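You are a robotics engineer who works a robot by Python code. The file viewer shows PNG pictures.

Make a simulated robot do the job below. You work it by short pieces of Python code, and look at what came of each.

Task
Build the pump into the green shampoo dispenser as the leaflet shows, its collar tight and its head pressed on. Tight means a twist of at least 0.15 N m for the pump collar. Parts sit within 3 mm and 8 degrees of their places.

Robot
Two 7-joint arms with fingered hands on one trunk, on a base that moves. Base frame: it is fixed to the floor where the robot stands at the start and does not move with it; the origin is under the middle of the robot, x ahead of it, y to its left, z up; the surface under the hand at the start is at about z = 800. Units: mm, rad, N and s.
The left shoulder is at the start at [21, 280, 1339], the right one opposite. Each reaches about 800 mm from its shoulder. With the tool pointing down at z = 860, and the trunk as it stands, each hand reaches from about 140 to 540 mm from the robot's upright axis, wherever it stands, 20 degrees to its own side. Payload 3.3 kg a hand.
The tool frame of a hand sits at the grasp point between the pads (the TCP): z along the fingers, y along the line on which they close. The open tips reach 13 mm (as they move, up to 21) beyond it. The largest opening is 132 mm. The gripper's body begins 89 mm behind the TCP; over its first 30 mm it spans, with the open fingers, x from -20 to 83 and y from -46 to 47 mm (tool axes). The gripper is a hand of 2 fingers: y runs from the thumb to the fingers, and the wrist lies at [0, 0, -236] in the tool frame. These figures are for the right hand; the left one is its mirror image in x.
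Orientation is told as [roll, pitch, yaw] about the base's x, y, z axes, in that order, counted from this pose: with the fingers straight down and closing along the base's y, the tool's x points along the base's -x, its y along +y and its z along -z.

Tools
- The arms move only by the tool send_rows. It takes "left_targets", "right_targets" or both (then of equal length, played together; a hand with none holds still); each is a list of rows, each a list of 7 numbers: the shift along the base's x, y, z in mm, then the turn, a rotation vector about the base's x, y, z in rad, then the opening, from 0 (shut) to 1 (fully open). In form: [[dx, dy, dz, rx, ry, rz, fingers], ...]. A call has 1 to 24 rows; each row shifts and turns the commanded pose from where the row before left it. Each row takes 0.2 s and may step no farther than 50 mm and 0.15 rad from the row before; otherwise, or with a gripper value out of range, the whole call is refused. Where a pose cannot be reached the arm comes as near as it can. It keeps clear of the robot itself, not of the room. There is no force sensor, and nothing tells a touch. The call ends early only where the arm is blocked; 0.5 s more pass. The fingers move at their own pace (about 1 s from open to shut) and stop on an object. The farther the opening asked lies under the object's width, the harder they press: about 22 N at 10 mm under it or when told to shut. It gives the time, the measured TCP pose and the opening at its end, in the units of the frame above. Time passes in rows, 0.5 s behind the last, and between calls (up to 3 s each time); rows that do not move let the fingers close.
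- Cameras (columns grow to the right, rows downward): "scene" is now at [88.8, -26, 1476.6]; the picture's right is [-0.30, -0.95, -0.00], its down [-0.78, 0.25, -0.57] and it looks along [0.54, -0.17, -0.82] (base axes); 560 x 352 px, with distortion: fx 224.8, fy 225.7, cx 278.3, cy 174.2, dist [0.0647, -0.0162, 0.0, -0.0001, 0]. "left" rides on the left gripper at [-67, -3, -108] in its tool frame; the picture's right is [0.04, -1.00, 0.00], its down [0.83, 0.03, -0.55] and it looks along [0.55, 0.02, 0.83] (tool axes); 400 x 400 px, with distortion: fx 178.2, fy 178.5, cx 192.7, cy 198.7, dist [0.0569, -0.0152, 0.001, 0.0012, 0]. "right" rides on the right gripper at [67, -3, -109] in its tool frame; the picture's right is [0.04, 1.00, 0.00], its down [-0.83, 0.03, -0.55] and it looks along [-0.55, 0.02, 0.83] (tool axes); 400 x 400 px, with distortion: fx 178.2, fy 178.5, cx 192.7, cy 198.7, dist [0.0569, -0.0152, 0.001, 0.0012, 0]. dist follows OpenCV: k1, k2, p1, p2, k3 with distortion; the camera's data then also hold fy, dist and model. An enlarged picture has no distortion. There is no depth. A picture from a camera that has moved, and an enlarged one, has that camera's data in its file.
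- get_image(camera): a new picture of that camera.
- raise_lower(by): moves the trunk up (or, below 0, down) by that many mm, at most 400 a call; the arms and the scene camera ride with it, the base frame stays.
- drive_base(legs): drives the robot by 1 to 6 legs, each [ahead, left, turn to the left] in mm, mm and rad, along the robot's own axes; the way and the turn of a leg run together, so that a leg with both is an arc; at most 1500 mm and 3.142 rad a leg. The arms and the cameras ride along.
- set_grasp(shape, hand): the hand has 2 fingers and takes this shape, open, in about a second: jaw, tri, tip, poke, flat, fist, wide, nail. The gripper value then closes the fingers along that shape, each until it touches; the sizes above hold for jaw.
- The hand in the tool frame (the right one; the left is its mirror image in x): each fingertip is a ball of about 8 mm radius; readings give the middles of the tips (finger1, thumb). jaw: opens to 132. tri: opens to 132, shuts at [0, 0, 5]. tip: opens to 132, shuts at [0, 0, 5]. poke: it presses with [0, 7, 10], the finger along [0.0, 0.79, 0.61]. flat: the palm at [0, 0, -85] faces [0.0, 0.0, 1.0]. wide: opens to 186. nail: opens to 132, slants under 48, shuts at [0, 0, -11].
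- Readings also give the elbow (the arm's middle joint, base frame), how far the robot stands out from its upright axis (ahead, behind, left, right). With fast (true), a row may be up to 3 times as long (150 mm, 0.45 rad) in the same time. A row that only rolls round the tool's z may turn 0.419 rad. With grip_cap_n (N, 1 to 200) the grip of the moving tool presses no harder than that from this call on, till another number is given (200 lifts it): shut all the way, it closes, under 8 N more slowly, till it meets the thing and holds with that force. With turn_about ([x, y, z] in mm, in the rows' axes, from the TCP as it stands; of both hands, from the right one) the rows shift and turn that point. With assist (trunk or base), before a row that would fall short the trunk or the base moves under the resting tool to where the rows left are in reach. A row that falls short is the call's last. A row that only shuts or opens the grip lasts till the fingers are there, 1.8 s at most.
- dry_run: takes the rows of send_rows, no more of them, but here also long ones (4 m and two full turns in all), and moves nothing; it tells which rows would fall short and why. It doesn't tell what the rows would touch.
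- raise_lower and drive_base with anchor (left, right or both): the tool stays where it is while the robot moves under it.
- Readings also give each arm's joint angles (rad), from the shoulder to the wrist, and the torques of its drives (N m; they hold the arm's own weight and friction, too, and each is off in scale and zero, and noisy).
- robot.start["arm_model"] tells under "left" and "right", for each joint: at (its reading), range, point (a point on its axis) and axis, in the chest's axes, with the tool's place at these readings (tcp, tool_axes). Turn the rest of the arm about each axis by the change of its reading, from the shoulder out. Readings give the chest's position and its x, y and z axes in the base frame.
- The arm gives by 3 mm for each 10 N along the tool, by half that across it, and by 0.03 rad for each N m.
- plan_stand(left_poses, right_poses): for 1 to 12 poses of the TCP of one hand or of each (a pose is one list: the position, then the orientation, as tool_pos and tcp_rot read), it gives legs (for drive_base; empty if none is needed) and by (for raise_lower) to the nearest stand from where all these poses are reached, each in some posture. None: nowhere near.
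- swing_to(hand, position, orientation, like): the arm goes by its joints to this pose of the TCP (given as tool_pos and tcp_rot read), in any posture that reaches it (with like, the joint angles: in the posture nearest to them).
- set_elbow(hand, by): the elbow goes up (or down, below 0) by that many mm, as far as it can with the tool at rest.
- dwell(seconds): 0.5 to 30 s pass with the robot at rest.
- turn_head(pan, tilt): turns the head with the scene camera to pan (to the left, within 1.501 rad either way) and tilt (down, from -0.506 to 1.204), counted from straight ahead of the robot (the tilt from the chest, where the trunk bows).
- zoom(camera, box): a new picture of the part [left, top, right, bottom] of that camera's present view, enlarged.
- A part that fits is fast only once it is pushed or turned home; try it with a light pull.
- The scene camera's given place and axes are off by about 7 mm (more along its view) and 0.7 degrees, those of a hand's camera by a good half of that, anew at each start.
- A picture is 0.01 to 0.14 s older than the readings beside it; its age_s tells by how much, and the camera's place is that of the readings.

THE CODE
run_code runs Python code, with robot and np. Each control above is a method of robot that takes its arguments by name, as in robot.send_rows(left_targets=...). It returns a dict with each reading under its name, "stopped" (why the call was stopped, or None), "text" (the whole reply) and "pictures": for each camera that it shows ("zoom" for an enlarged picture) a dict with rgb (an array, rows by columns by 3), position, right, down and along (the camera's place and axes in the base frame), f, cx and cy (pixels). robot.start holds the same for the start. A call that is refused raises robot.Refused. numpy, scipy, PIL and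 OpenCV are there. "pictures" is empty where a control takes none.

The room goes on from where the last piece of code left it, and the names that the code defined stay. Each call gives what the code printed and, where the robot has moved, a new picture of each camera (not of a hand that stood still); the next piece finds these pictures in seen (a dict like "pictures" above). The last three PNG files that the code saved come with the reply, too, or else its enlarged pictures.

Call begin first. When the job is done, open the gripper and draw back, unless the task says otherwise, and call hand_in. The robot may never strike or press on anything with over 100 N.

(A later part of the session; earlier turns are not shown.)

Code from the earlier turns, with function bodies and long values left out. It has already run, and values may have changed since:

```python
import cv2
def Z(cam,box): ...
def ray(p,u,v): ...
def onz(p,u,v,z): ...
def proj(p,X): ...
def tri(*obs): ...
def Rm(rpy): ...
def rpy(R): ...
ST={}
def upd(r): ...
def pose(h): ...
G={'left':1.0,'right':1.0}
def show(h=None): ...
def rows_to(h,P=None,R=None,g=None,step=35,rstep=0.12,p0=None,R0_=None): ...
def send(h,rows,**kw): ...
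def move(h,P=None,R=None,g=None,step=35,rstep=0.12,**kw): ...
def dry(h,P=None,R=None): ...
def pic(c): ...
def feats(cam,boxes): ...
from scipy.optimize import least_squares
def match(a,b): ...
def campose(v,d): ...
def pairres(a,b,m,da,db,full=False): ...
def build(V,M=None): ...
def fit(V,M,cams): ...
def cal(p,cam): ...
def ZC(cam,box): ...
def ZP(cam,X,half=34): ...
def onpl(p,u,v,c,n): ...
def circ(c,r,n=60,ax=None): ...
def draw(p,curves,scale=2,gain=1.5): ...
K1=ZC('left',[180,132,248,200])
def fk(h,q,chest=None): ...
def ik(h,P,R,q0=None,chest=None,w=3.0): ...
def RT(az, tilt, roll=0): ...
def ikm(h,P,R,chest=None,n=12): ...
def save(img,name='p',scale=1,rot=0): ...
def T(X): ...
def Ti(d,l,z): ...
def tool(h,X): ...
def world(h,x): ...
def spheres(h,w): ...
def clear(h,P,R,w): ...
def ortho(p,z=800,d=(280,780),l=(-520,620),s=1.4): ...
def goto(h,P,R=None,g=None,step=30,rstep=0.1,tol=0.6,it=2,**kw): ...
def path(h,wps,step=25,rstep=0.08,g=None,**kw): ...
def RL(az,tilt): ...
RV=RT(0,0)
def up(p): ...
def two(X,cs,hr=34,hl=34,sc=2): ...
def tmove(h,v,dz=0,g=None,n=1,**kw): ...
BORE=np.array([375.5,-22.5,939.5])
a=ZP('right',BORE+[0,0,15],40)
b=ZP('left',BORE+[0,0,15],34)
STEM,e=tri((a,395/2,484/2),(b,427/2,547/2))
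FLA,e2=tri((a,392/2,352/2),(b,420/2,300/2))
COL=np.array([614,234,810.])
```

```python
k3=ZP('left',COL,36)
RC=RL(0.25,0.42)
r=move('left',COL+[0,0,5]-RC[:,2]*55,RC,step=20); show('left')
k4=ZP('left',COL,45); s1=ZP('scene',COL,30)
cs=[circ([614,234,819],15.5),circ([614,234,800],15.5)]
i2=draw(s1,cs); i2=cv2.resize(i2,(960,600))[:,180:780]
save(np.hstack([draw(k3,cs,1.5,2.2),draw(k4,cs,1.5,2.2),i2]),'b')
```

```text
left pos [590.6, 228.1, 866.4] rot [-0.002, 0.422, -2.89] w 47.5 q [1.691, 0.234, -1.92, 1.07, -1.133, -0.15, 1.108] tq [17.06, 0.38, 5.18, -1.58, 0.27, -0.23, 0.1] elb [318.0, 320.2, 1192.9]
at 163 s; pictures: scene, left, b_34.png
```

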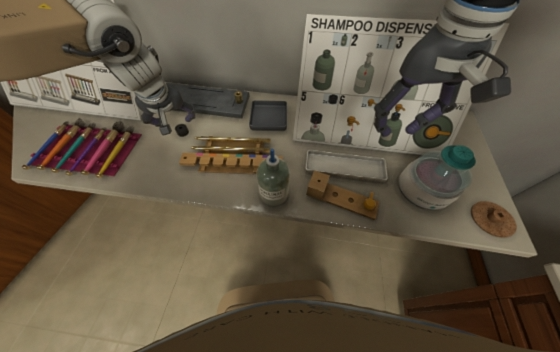

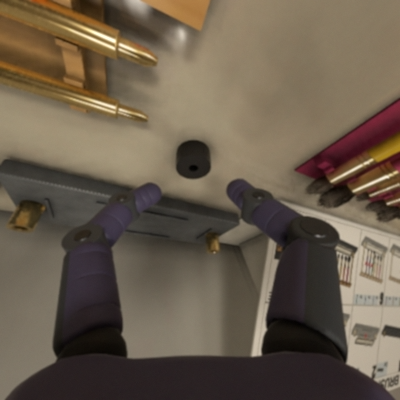

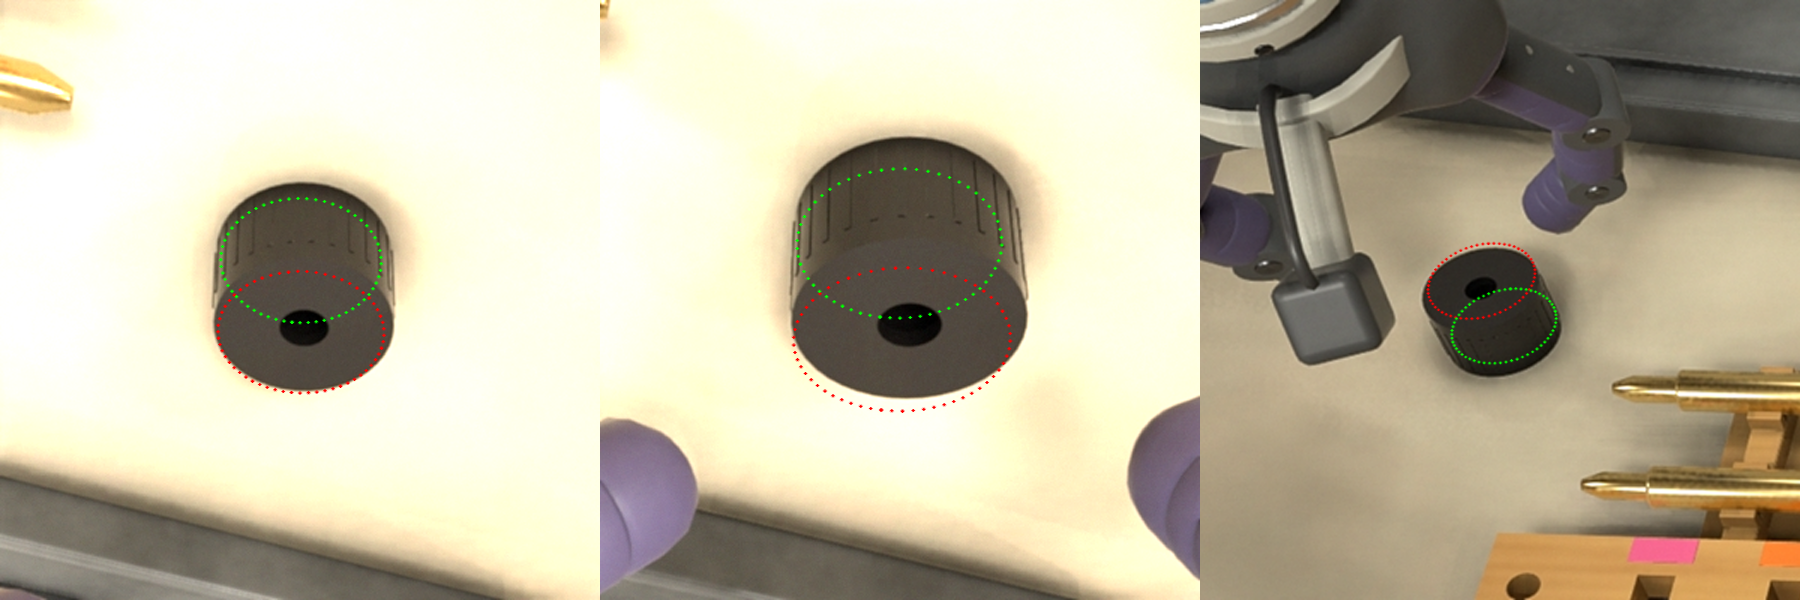

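```python
def fitcol(p,sc,l,r_,far,near,x0):
    def f(x):
        t=proj(p,circ([x[0],x[1],x[2]],x[3],200))*sc; b=proj(p,circ([x[0],x[1],800],x[3],200))*sc
        return [t[:,0].min()-l,t[:,0].max()-r_,t[:,1].max()-far,b[:,1].min()-near]
    return least_squares(f,x0).x
print(fitcol(k3,1.5,214,394,390,182,[612,234,820,16]))
x=fitcol(k4,1.5,191,427,397,137,[612,234,820,16]); print(x)
print(tri((k4,309/1.5,323/1.5),(cal(K1['raw'],'left'),204,215)),tri((k4,309/1.5,323/1.5),(k3,304/1.5,327/1.5)))
COL=np.array([x[0],x[1],812.5])
PC=COL-RC[:,2]*6
r=move('left',PC+[0,0,0]-RC[:,2]*12,RC,step=10); show('left')
k5=ZP('left',COL,60); s1=ZP('scene',COL,30)
cs=[circ([x[0],x[1],x[2]],x[3]),circ([x[0],x[1],800],x[3])]+[world('left',t) for t in ST['left_fingertips']]
i2=draw(s1,cs); i2=cv2.resize(i2,(1280,800))[:,240:1040]
save(np.hstack([draw(k5,cs,2,2),i2]),'b')
```

```text
[611.559 234.416 819.528  16.669]
[609.492 234.136 819.083  16.498]
(array([616.234, 235.156, 813.567]), [0.77, 0.77]) (array([617.619, 235.576, 812.369]), [0.76, 0.76])
left pos [602.1, 234.7, 830.2] rot [-0.002, 0.422, -2.892] w 47.5 q [1.606, 0.192, -1.955, 0.922, -1.04, -0.134, 1.026] tq [17.38, 0.44, 4.83, -1.43, 0.28, -0.31, 0.09] elb [315.5, 312.9, 1168.5]
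at 164 s; pictures: scene, left, b_35.png
```

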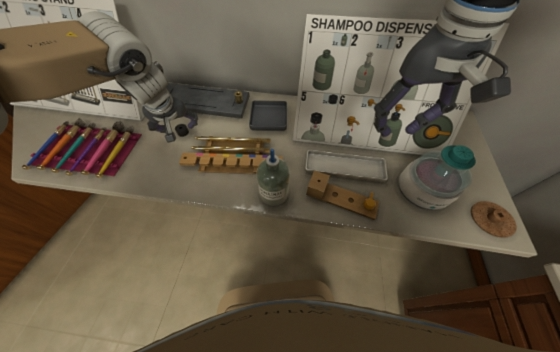

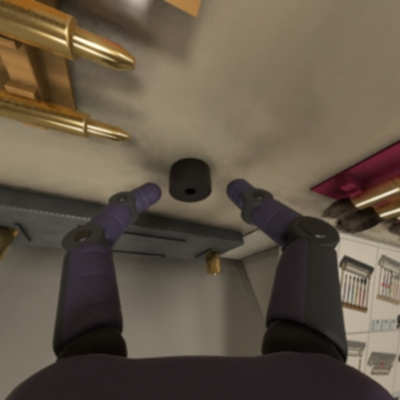

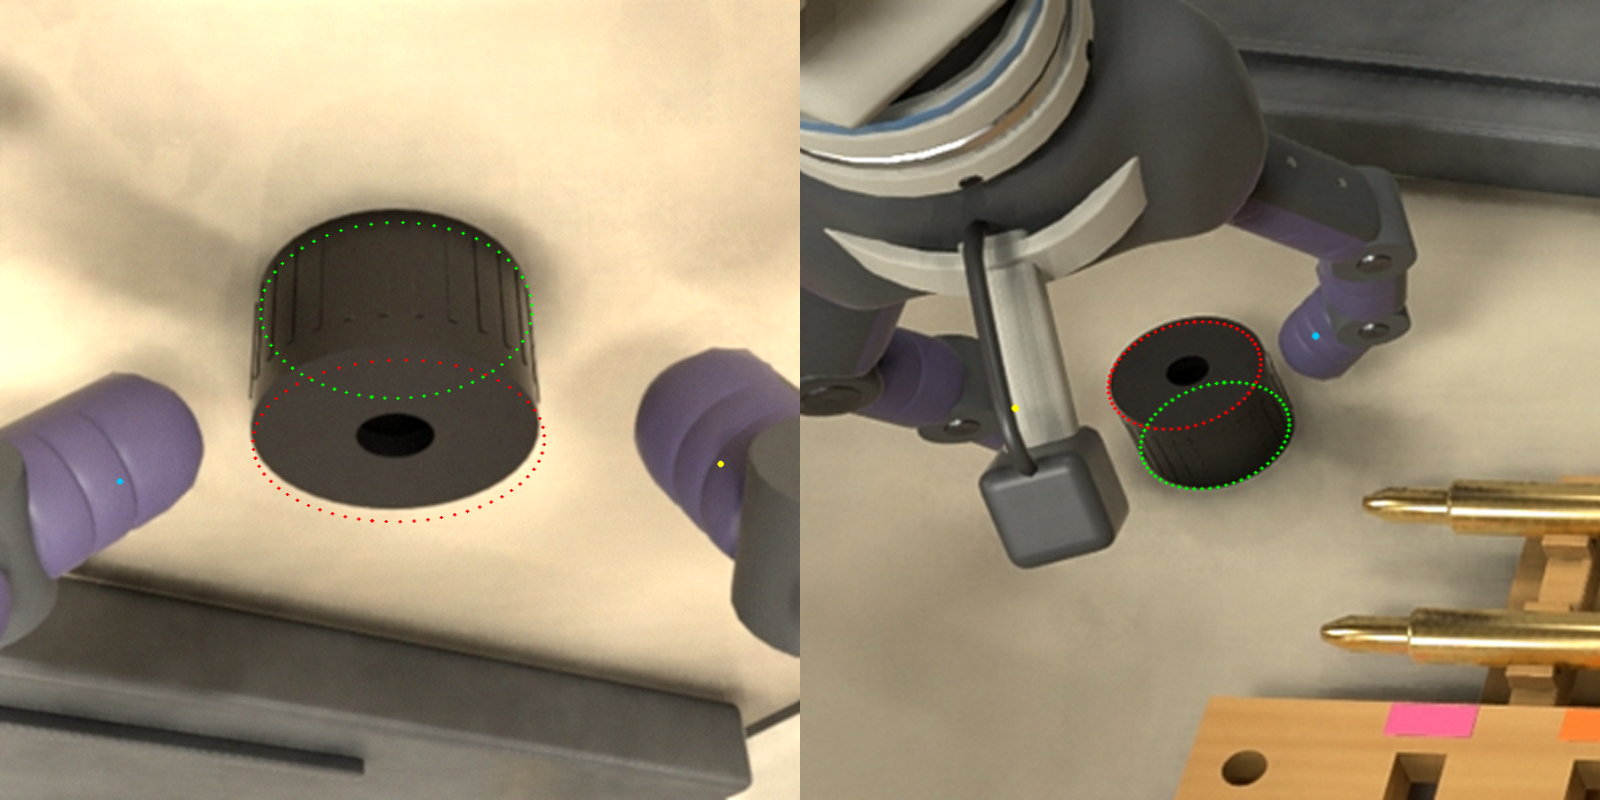

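```python
r=tmove('left',[0,2.8,0])
r=tmove('left',[0,0,12],n=3); show('left')
k6=ZP('left',COL,60)
r=send('left',[[0,0,0,0,0,0,0.0]],grip_cap_n=7); show('left'); print(ST['left_fingertips'])
k7=ZP('left',COL,60); s1=ZP('scene',COL,30)
i2=draw(s1,[]); i2=cv2.resize(i2,(960,600))[:,180:780]
save(np.hstack([draw(k6,[],1.5,2),draw(k7,[],1.5,2),i2]),'b')
```

```text
left pos [609.6, 232.5, 816.4] rot [-0.002, 0.422, -2.892] w 47.5 q [1.571, 0.154, -1.972, 0.829, -1.009, -0.11, 0.99] tq [17.32, 0.64, 4.39, -1.68, 0.33, -0.34, 0.06] elb [318.0, 298.4, 1157.9]
left pos [609.7, 232.1, 816.8] rot [-0.002, 0.422, -2.89] w 29.8 q [1.571, 0.152, -1.97, 0.829, -1.009, -0.11, 0.991] tq [17.17, -0.06, 4.43, -1.61, 0.28, -0.2, 0.05] elb [318.0, 298.4, 1157.9]
[[-0.2, 21.5, 4.7], [-0.1, -21.6, 3.0]]
at 168 s; pictures: scene, left, b_36.png
```

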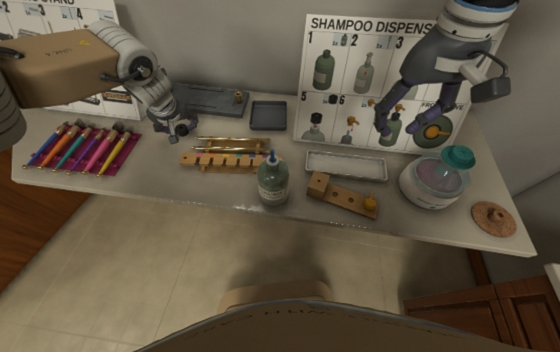

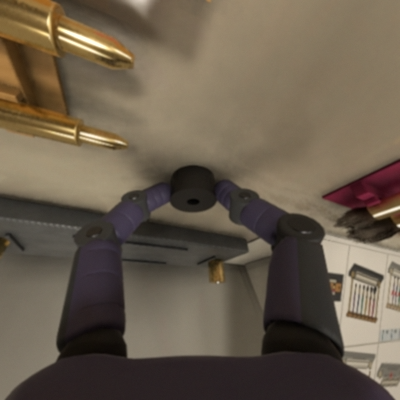

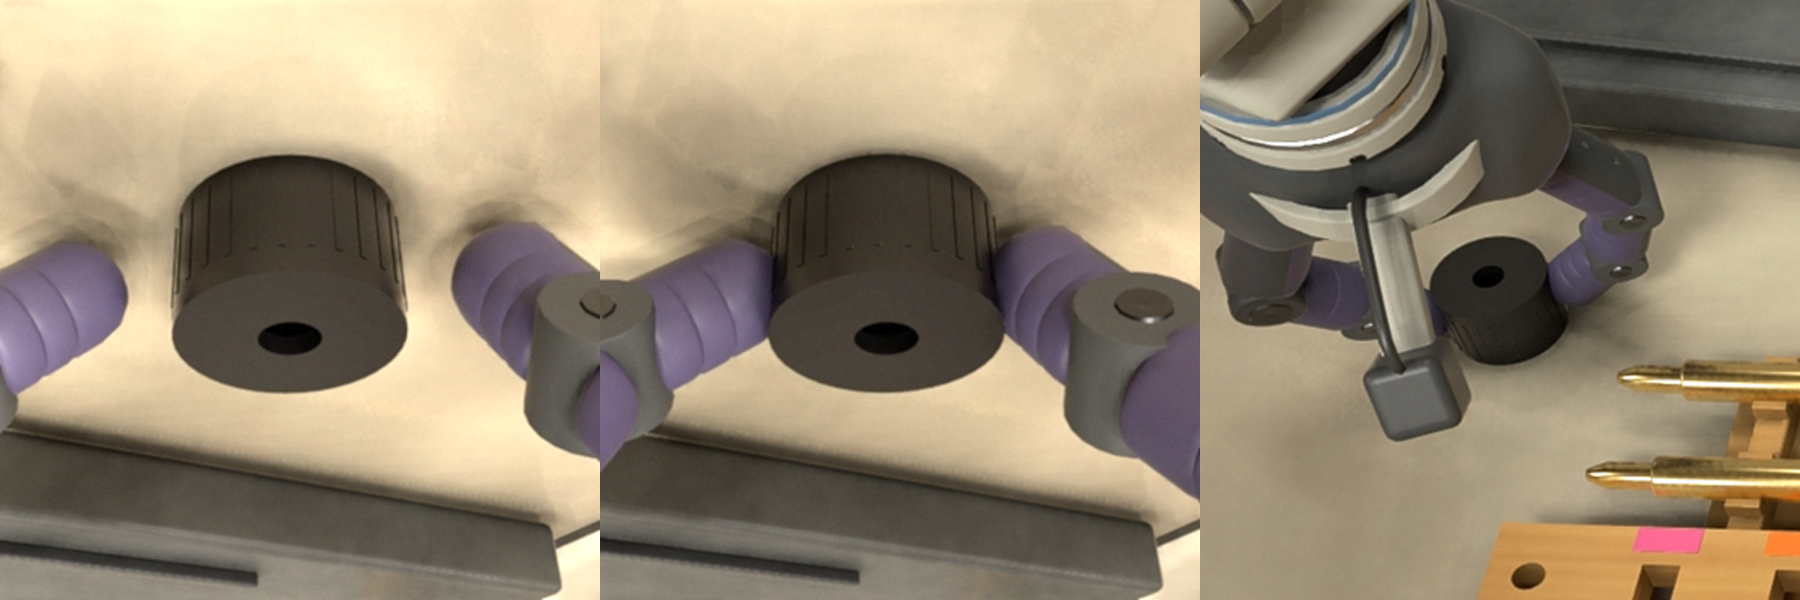

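```python
r=send('left',[[0,0,6,0,0,0,0]]*3+[[-3,0,12,0,0,0,0]]*4,grip_cap_n=10); show('left')
k8=ZP('left',pose('left')[0],60)
r=upd(robot.raise_lower(by=130)); show(); print(ST['chest position'])
AX=np.array([377.2,-22.7,0])
for az in (-0.7,-0.9,-1.1):
    print(az,[ik('left',AX+[0,0,z],RL(az,0.42)) for z in (1015,945)])
for az in (0.45,0.65):
    print(az,ik('right',AX+[-100*np.cos(az),-100*np.sin(az),965],RT(az,1.0)),ik('right',AX+[0,0,865],RT(az,1.0)))
save(np.hstack([draw(k7,[],1.5,2),draw(k8,[],1.5,2)]),'b')
```

```text
left pos [597.5, 234.7, 884.7] rot [-0.003, 0.418, -2.892] w 28.5 q [1.712, 0.236, -1.885, 1.026, -1.171, -0.127, 1.058] tq [16.76, -0.57, 4.58, -1.39, 0.16, -0.14, 0.02] elb [317.2, 323.0, 1201.4]
left pos [597.3, 232.4, 1013.0] rot [-0.001, 0.418, -2.894] w 28.4 q [1.531, 0.237, -1.464, 0.88, -1.332, -0.417, 0.817] tq [17.29, 0.05, 4.99, 0.23, 0.24, -0.19, 0.1] elb [310.4, 318.5, 1295.3]
right pos [353.4, -233.6, 1161.1] rot [0.005, 0.008, 0.004] w 25.0 q [2.246, 0.548, -1.838, 1.929, -1.463, 0.567, 1.333] tq [11.67, -1.19, 5.74, -1.03, -0.01, 0.2, 0.11] elb [231.6, -406.2, 1459.7]
[6.3, -0.4, 1303.6]
-0.7 [(array([ 1.81 , -0.039, -1.873,  1.797, -1.039, -0.222,  1.122]), 0.0, 0.36), (array([ 1.537, -0.024, -1.851,  1.683, -1.057, -0.421,  0.944]), 0.0, 0.38)]
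-0.9 [(array([ 1.766,  0.039, -1.837,  1.79 , -1.   , -0.187,  0.836]), 0.0, 0.44), (array([ 1.5  ,  0.051, -1.805,  1.68 , -1.01 , -0.372,  0.646]), 0.0, 0.45)]
-1.1 [(array([ 1.728,  0.096, -1.806,  1.757, -0.972, -0.118,  0.555]), 0.0, 0.49), (array([ 1.475,  0.101, -1.77 ,  1.648, -0.977, -0.286,  0.365]), 0.0, 0.49)]
0.45 (array([ 1.003,  0.32 , -1.937,  2.378, -0.97 , -1.804,  1.002]), 0.1, 0.14) (array([ 0.136,  0.276, -1.231,  1.752,  0.648, -0.682, -1.342]), 0.0, 0.68)
0.65 (array([ 1.414,  0.093, -2.385,  2.412, -1.192, -1.711,  1.681]), 0.1, 0.1) (array([ 0.192,  0.412, -1.155,  1.794,  0.27 , -0.622, -1.158]), 0.0, 0.72)
at 172 s; pictures: scene, right, left, b_37.png
```

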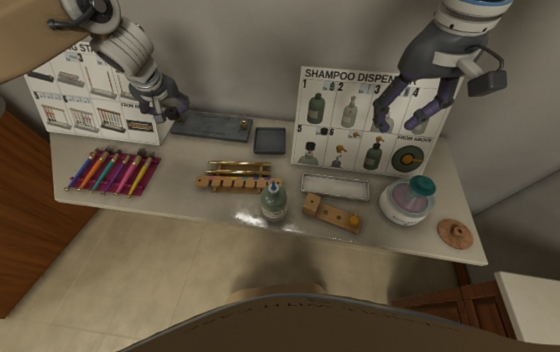

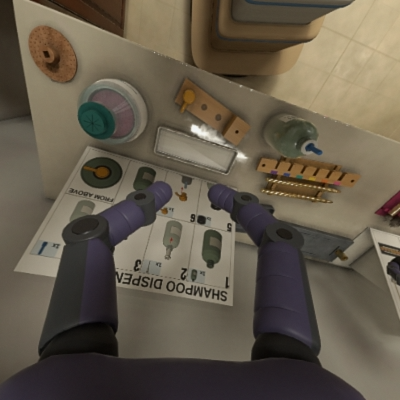

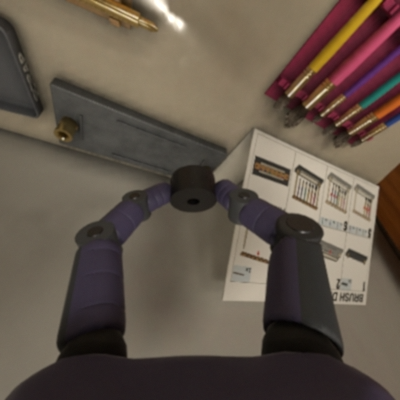

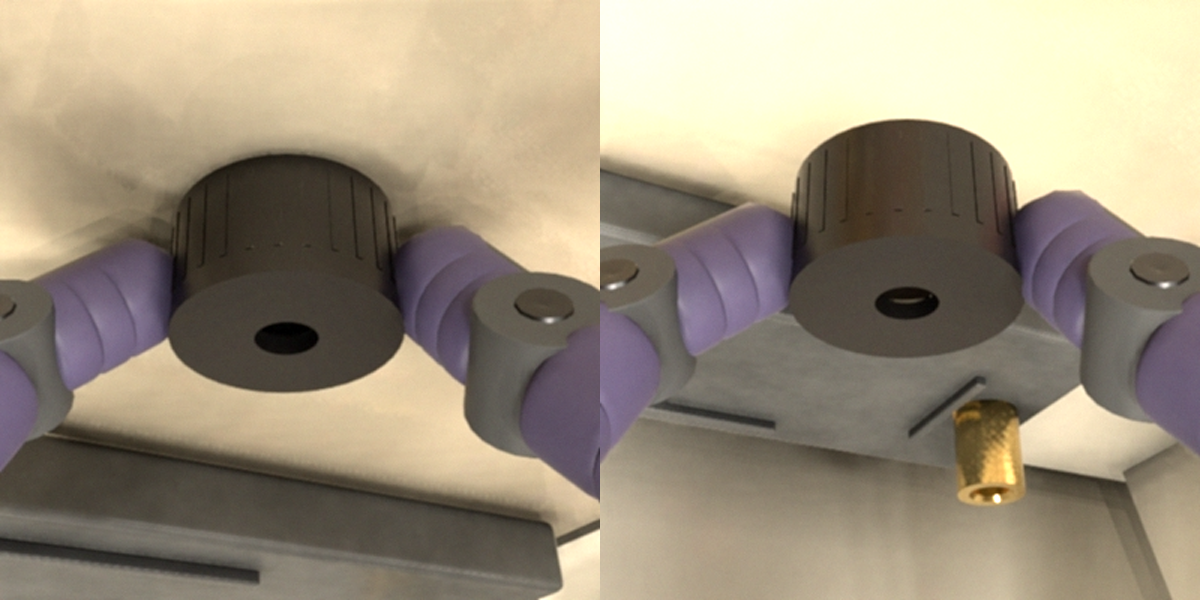

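```python
for az in (0.8,1.0,1.2):
  for tl in (0.8,0.95):
    P=AX+[-105*np.cos(az),-105*np.sin(az),960]
    print(az,tl,ik('right',P,RT(az,tl)))
for az in (-0.4,-0.6):
    print(az,[ik('left',AX+[0,0,z],RL(az,0.42))[1:] for z in (1015,945)])
az=1.0; dry('right',AX+[-105*np.cos(az),-105*np.sin(az),960],RT(az,0.9))
```

```text
0.8 0.8 (array([ 0.524,  0.831, -1.143,  2.424, -0.608, -0.97 , -0.24 ]), 0.1, 0.09)
0.8 0.95 (array([ 0.107,  0.85 , -0.954,  2.393, -0.122, -0.797, -0.874]), 0.1, 0.12)
1.0 0.8 (array([ 0.638,  0.93 , -1.121,  2.318, -0.687, -0.608, -0.307]), 0.0, 0.2)
1.0 0.95 (array([ 0.222,  0.92 , -0.788,  2.282, -0.53 , -0.485, -0.655]), 0.0, 0.23)
1.2 0.8 (array([ 0.8  ,  0.96 , -1.186,  2.152, -0.73 , -0.28 , -0.434]), 0.0, 0.36)
1.2 0.95 (array([ 0.505,  0.981, -0.953,  2.107, -0.619, -0.166, -0.651]), 0.0, 0.41)
-0.4 [(0.1, 0.22), (0.1, 0.23)]
-0.6 [(0.0, 0.32), (0.0, 0.33)]
every row is in reach
right fingertips at the last pose, as now bent (base frame): [[304.0, -94.0, 957.0], [340.0, -118.0, 957.0]]
at 172 s; pictures: scene
```

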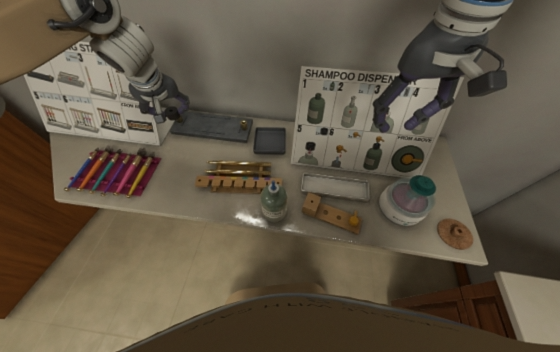

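```python
az=1.05; RW=RT(az,0.9); PW=AX+[-105*np.cos(az),-105*np.sin(az),962]
r=path('right',[([335,-180,1060],RT(0.6,0.5)),(PW,RW)],step=25,g=0.7)
RC2=RL(-0.55,0.42)
r=path('left',[([480,130,1030],RL(-0.2,0.42)),(AX+[-2,1.2,1012],RC2)],step=20); show()
a=ZP('right',AX+[0,0,980],38); b=ZP('left',AX+[0,0,985],60)
cs=[circ(AX+[0,0,972.8],3.7),circ(AX+[0,0,940.8],12.7)]
save(np.hstack([draw(a,cs,2,1.8),draw(b,cs,2,1.8)]),'b')
```

```text
left pos [375.2, -23.3, 1012.7] rot [0.001, 0.419, 2.592] w 28.4 q [1.676, -0.066, -1.766, 1.77, -1.23, -0.347, 1.265] tq [12.69, 0.16, 6.39, -1.05, 0.1, -0.21, 0.05] elb [309.1, 235.2, 1341.3]
right pos [337.7, -180.3, 1064.8] rot [0.012, -0.479, 0.57] w 90.9 q [2.384, 0.41, -2.569, 2.513, -0.457, -0.393, 1.131] tq [9.77, -0.93, 3.39, 0.19, 0.38, -0.23, 0.03] elb [227.8, -381.7, 1498.2]
at 180 s; pictures: scene, right, left, b_38.png
```

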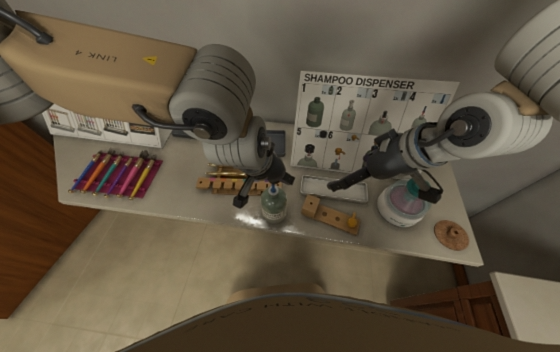

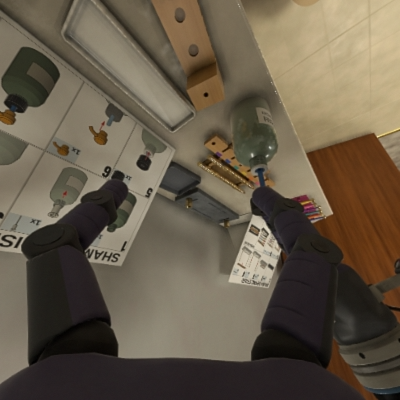

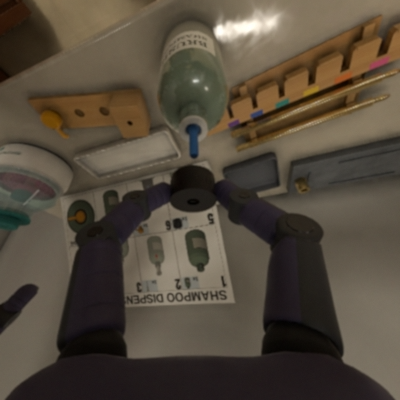

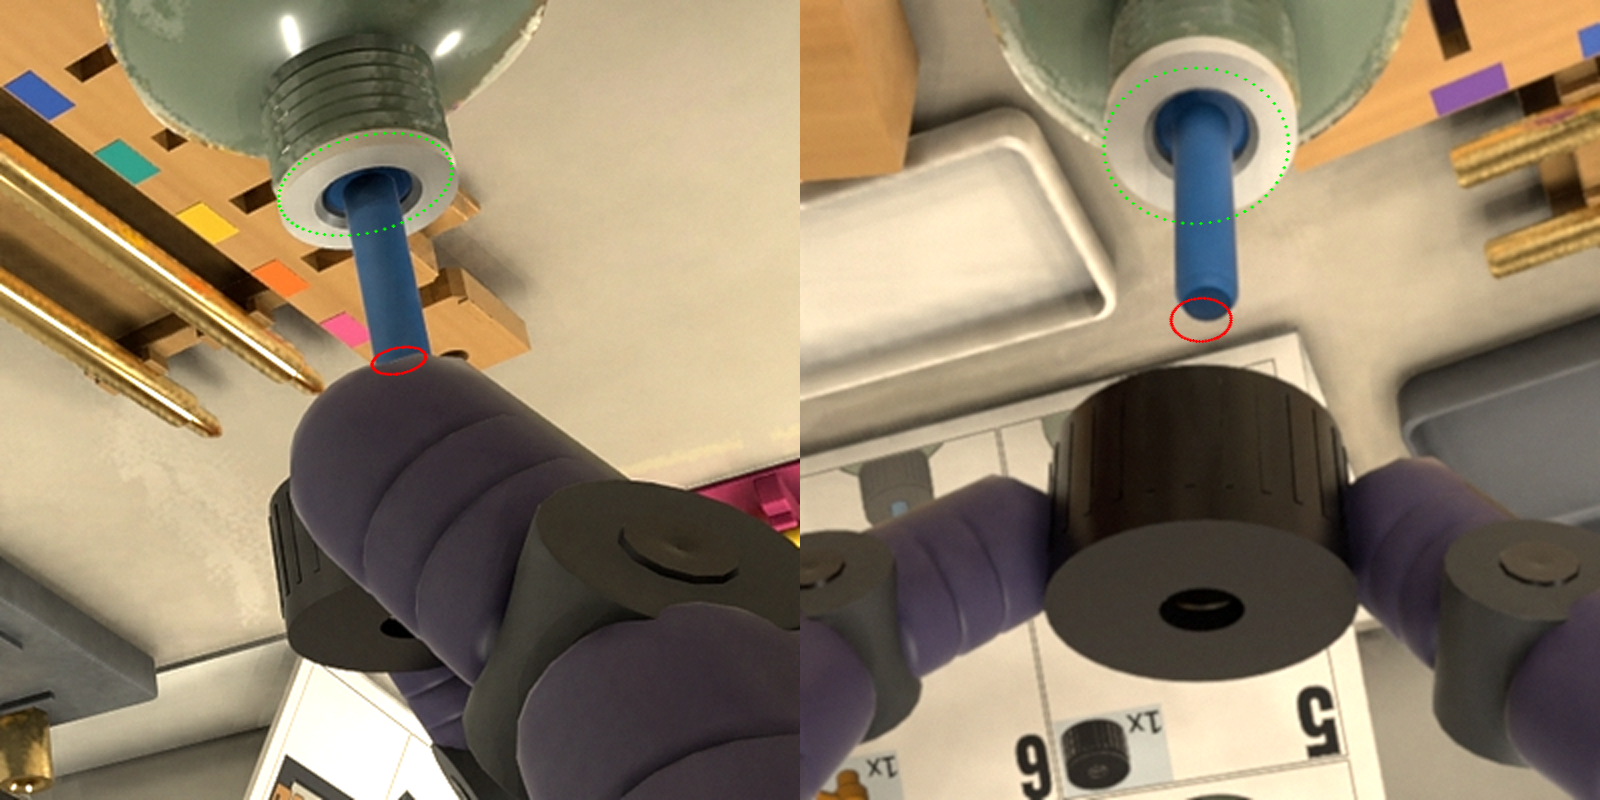

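```python
def send(h,rows,**kw):
    r=None
    for i in range(0,len(rows),24):
        r=upd(robot.send_rows(**{h+'_targets':[[float(x) for x in q] for q in rows[i:i+24]]},**kw))
        G[h]=rows[min(i+23,len(rows)-1)][6]
        extra=[l for l in r['text'].split('\n') if ':' not in l or l.split(':')[0] not in r]
        extra=[l for l in extra if not l.startswith('at ')]
        if extra: print('NOTE:',extra)
        if r['stopped'] or 'short' in r['text']:
            print('STOPPED:',r['stopped']); r['stopped']=r['stopped'] or 'short'; break
    return r
def drypath(h,wps):
    rows=[];p0,Rp=pose(h)
    for P,R in wps:
        R=Rp if R is None else R
        rows+=rows_to(h,P,R,None,60,0.25,p0,Rp); p0,Rp=np.array(P,float),R
    t=robot.dry_run(**{h+'_targets':[[float(x) for x in q] for q in rows[:24]]})['text']; print(len(rows),t.split('\n')[0]); return 'every row' in t
wps=[([335,-160,1000],RT(1.05,0.5)),(PW,RW)]
if drypath('right',wps):
    r=path('right',wps,step=20)
show('right')
a=ZP('right',AX+[0,0,980],38); b=ZP('left',AX+[0,0,985],60)
save(np.hstack([draw(a,cs,2,1.8),draw(b,cs,2,1.8)]),'b')
```

```text
4 every row is in reach
right pos [322.1, -115.8, 961.4] rot [-0.003, -0.895, 1.052] w 90.9 q [1.321, 0.97, -2.154, 2.292, 0.035, -0.463, -0.442] tq [8.31, 1.15, 5.07, 3.4, 1.09, 0.44, 0.03] elb [196.3, -508.4, 1242.6]
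at 183 s; pictures: scene, right, b_39.png
```

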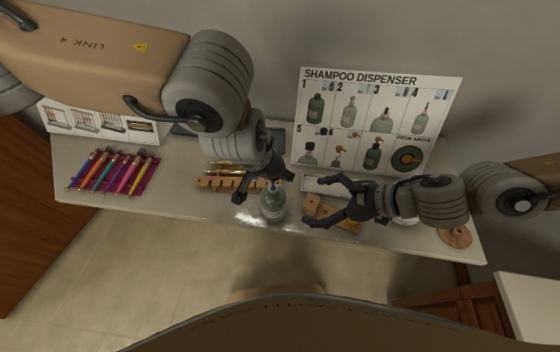

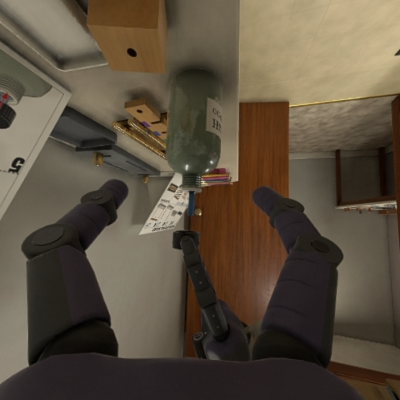

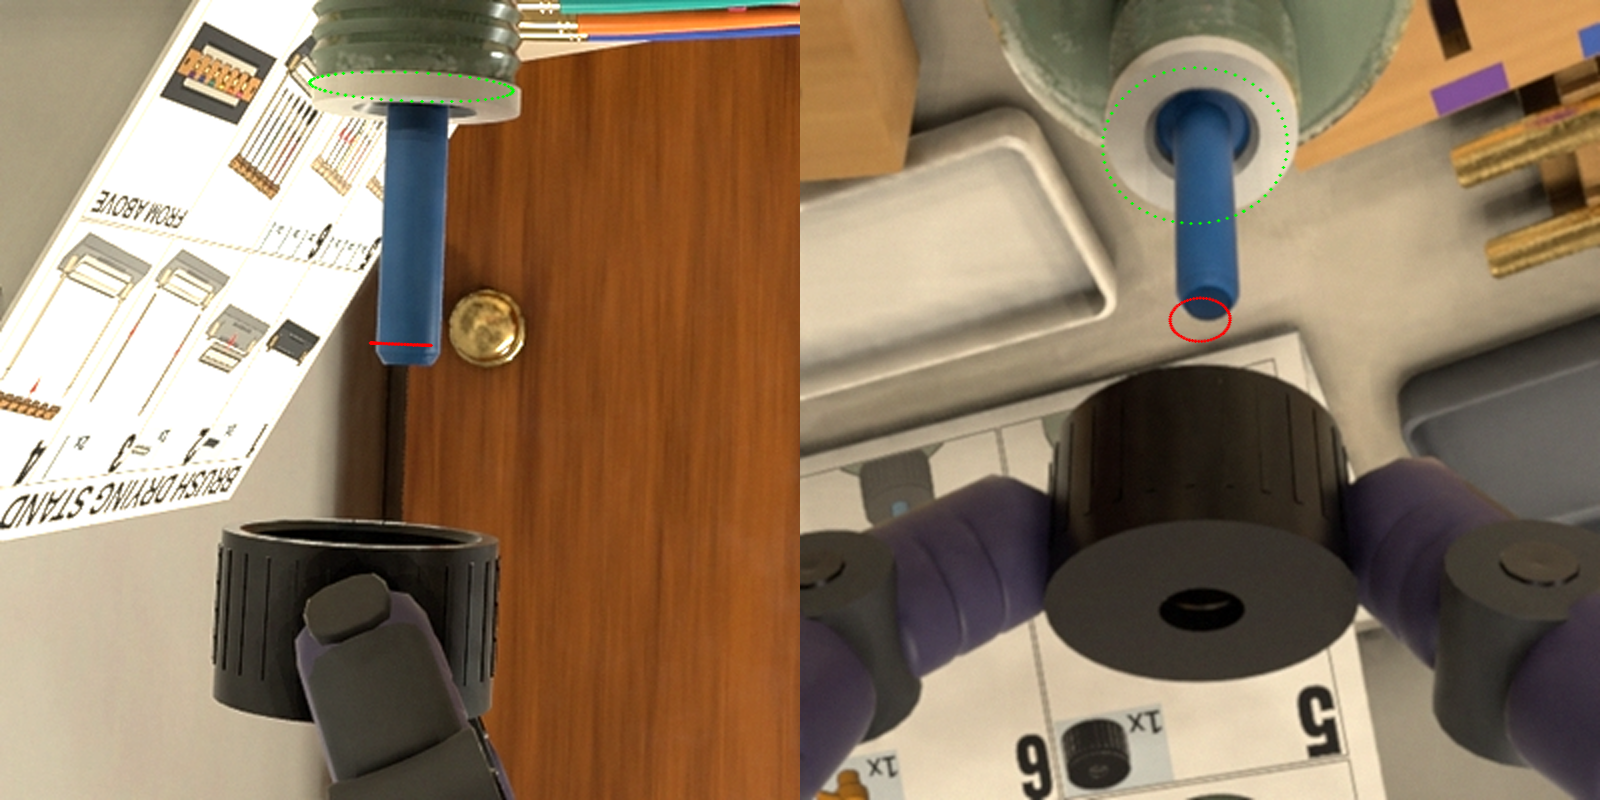

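```python
Xs,e=tri((a,408/2,364/2),(b,407/2,302/2)); Xf,e1=tri((a,417/2,107/2),(b,404/2,130/2)); Xc,e2=tri((a,352/2,702/2),(b,402/2,605/2)); print(Xs,e,Xf,e1,Xc,e2,tool('left',Xc))
d=Xs-Xc; print(d)
r=send('left',[[d[0],d[1],0,0,0,0,0]]+[[0,0,-4,0,0,0,0]]*5); show('left')
a=ZP('right',AX+[0,0,970],38); b=ZP('left',AX+[0,0,970],60)
save(np.hstack([draw(a,[],2,1.8),draw(b,[],2,1.8)]),'b')
```

```text
[375.904 -20.621 974.261] [1.49, 1.49] [376.156 -20.159 942.166] [1.55, 1.55] [ 379.346  -25.08  1014.475] [1.96, 1.96] [ 4.808 -0.563  0.308]
[ -3.442   4.459 -40.214]
left pos [371.3, -18.0, 993.1] rot [0.003, 0.419, 2.592] w 28.4 q [1.703, -0.063, -1.822, 1.81, -1.178, -0.346, 1.3] tq [11.88, 1.43, 6.27, -0.62, 0.12, -0.23, -0.02] elb [307.4, 234.2, 1332.0]
at 185 s; pictures: scene, left, b_40.png
```

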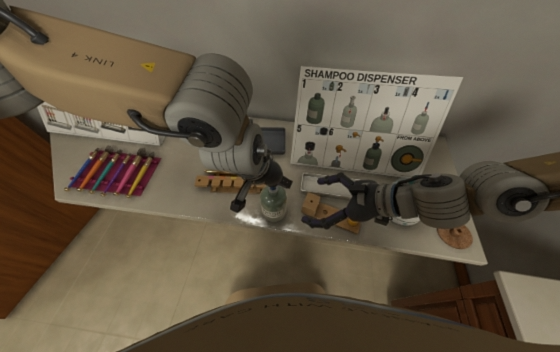

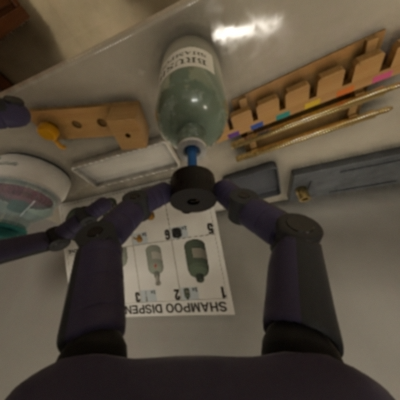

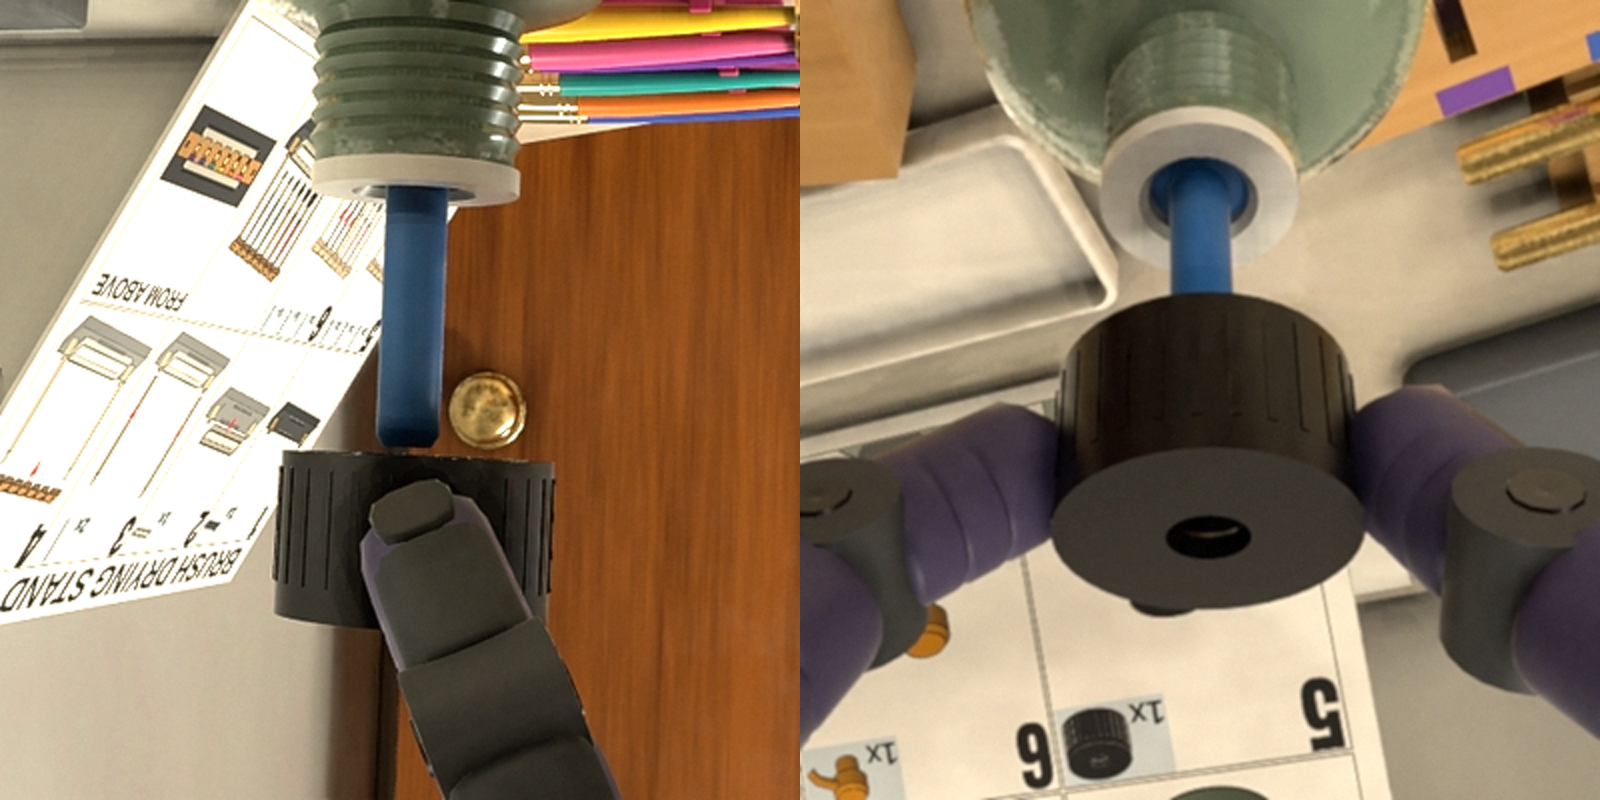

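```python
YR=pose('right')[1][:,1]; YL=pose('left')[1][:,1]
d=-1.1*YR+0.25*YL
r=send('left',[[d[0],d[1],0,0,0,0,0]]+[[0,0,-3,0,0,0,0]]*5); show('left')
a=ZP('right',AX+[0,0,960],38); b=ZP('left',AX+[0,0,965],50)
save(np.hstack([draw(a,[],2,1.8),draw(b,[],2,1.8)]),'b')
```

```text
left pos [375.1, -18.0, 979.1] rot [0.001, 0.419, 2.592] w 28.4 q [1.669, -0.068, -1.848, 1.778, -1.152, -0.374, 1.267] tq [12.19, 0.58, 5.92, -0.65, 0.17, -0.3, 0.07] elb [311.2, 233.6, 1323.9]
at 186 s; pictures: scene, left, b_41.png
```

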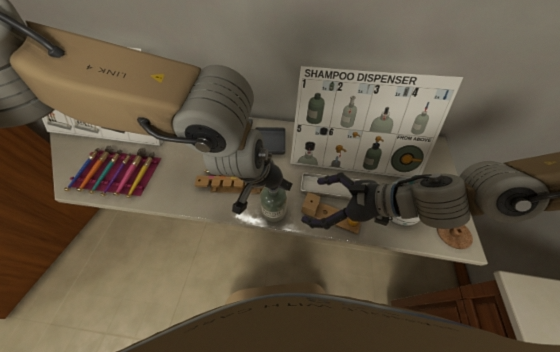

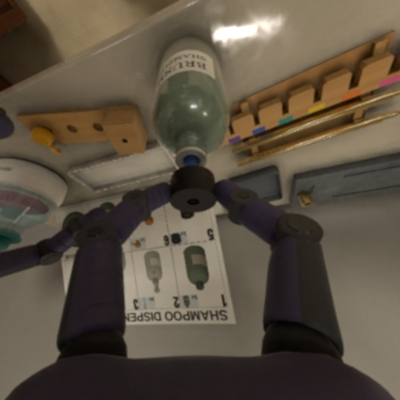

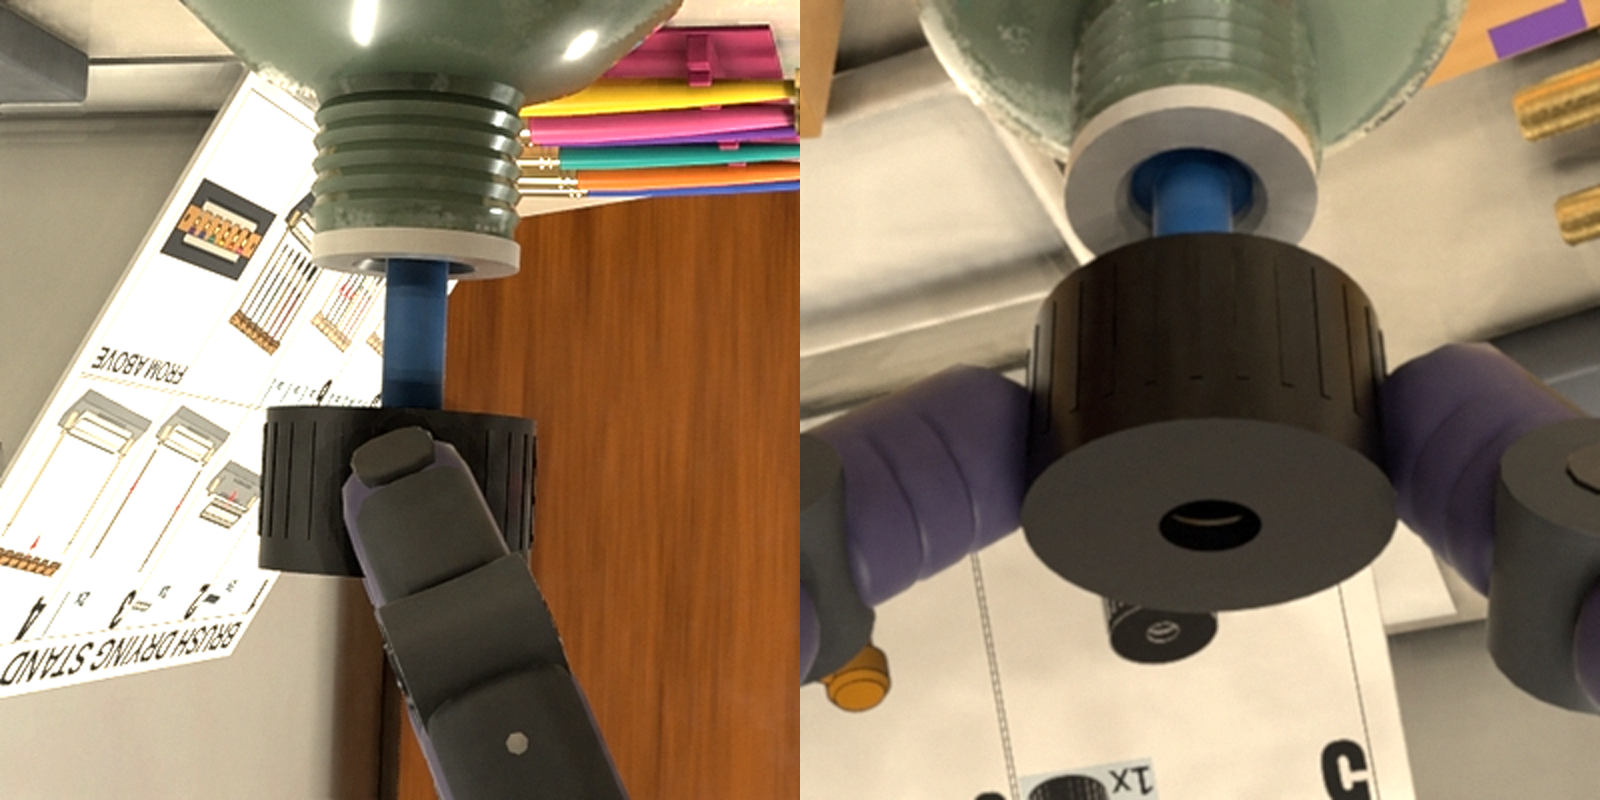

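```python
d=1.3*YR+0.9*YL
r=send('left',[[d[0],d[1],0,0,0,0,0]]); show('left')
a=ZP('right',AX+[0,0,960],38); b=ZP('left',AX+[0,0,965],50)
save(np.hstack([draw(a,[],2,1.8),draw(b,[],2,1.8)]),'b')
```

```text
left pos [372.0, -17.2, 976.1] rot [0.001, 0.419, 2.592] w 28.4 q [1.667, -0.068, -1.848, 1.784, -1.154, -0.377, 1.271] tq [12.41, -0.35, 6.16, -0.85, 0.05, -0.31, 0.07] elb [311.2, 233.6, 1323.9]
at 187 s; pictures: scene, b_42.png
```

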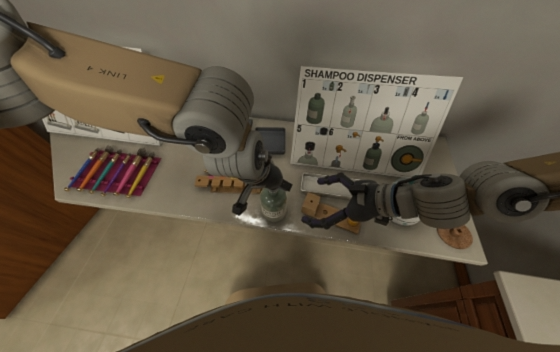

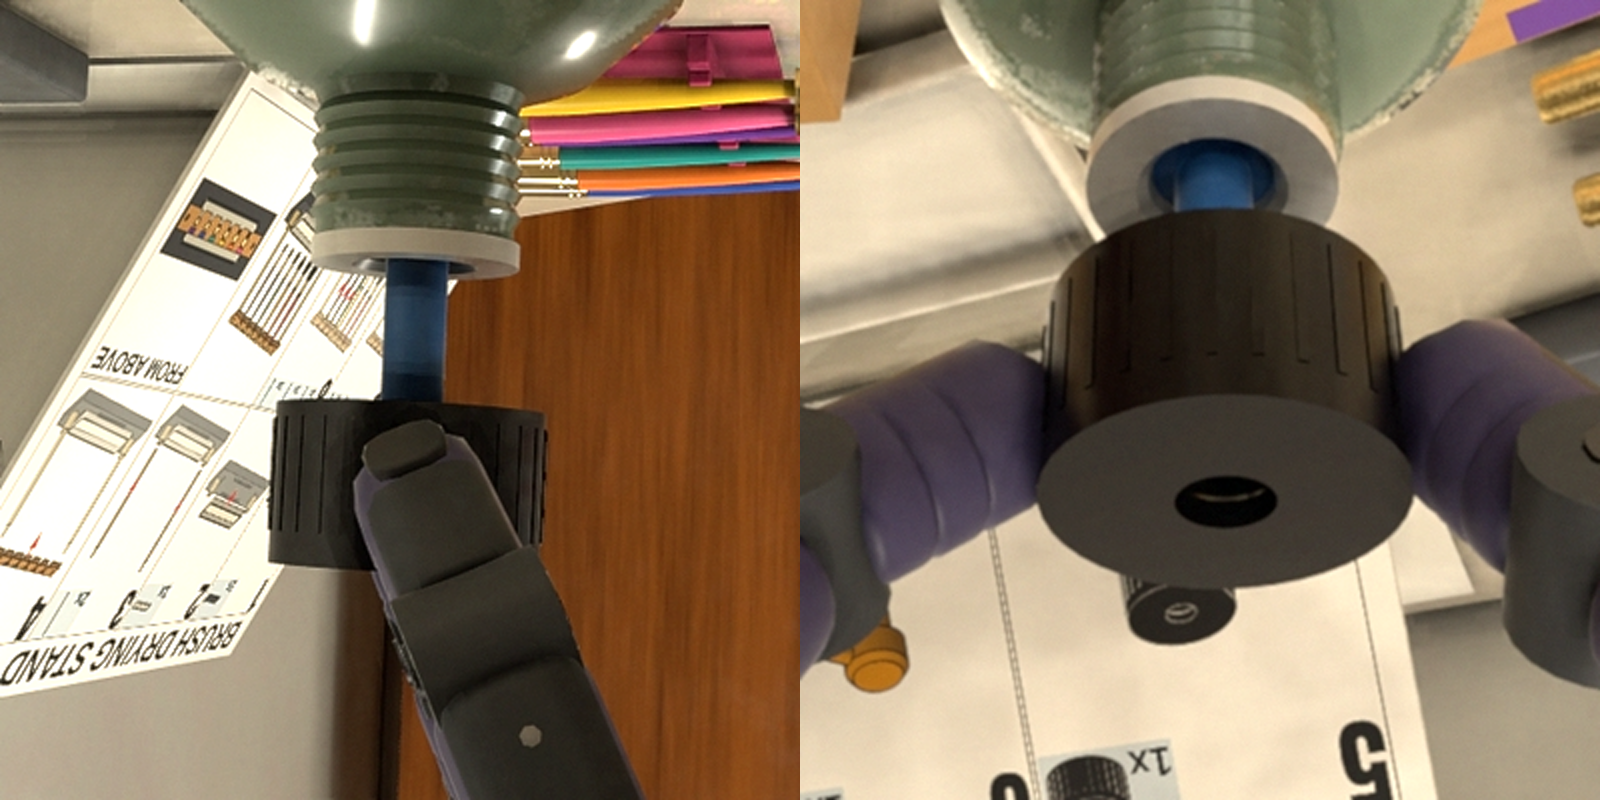

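```python
d=0.3*YR+0.5*YL
r=send('left',[[d[0],d[1],0,0,0,0,0]]+[[0,0,-1.5,0,0,0,0]]*6); show('left')
a=ZP('right',AX+[0,0,960],38); b=ZP('left',AX+[0,0,965],50)
save(np.hstack([draw(a,[],2,1.8),draw(b,[],2,1.8)]),'b')
```

```text
left pos [372.9, -18.4, 969.6] rot [0.001, 0.419, 2.592] w 28.4 q [1.646, -0.072, -1.864, 1.773, -1.14, -0.396, 1.262] tq [11.94, 0.79, 6.01, -0.48, 0.19, -0.27, -0.02] elb [310.3, 231.1, 1315.8]
at 188 s; pictures: scene, left, b_43.png
```

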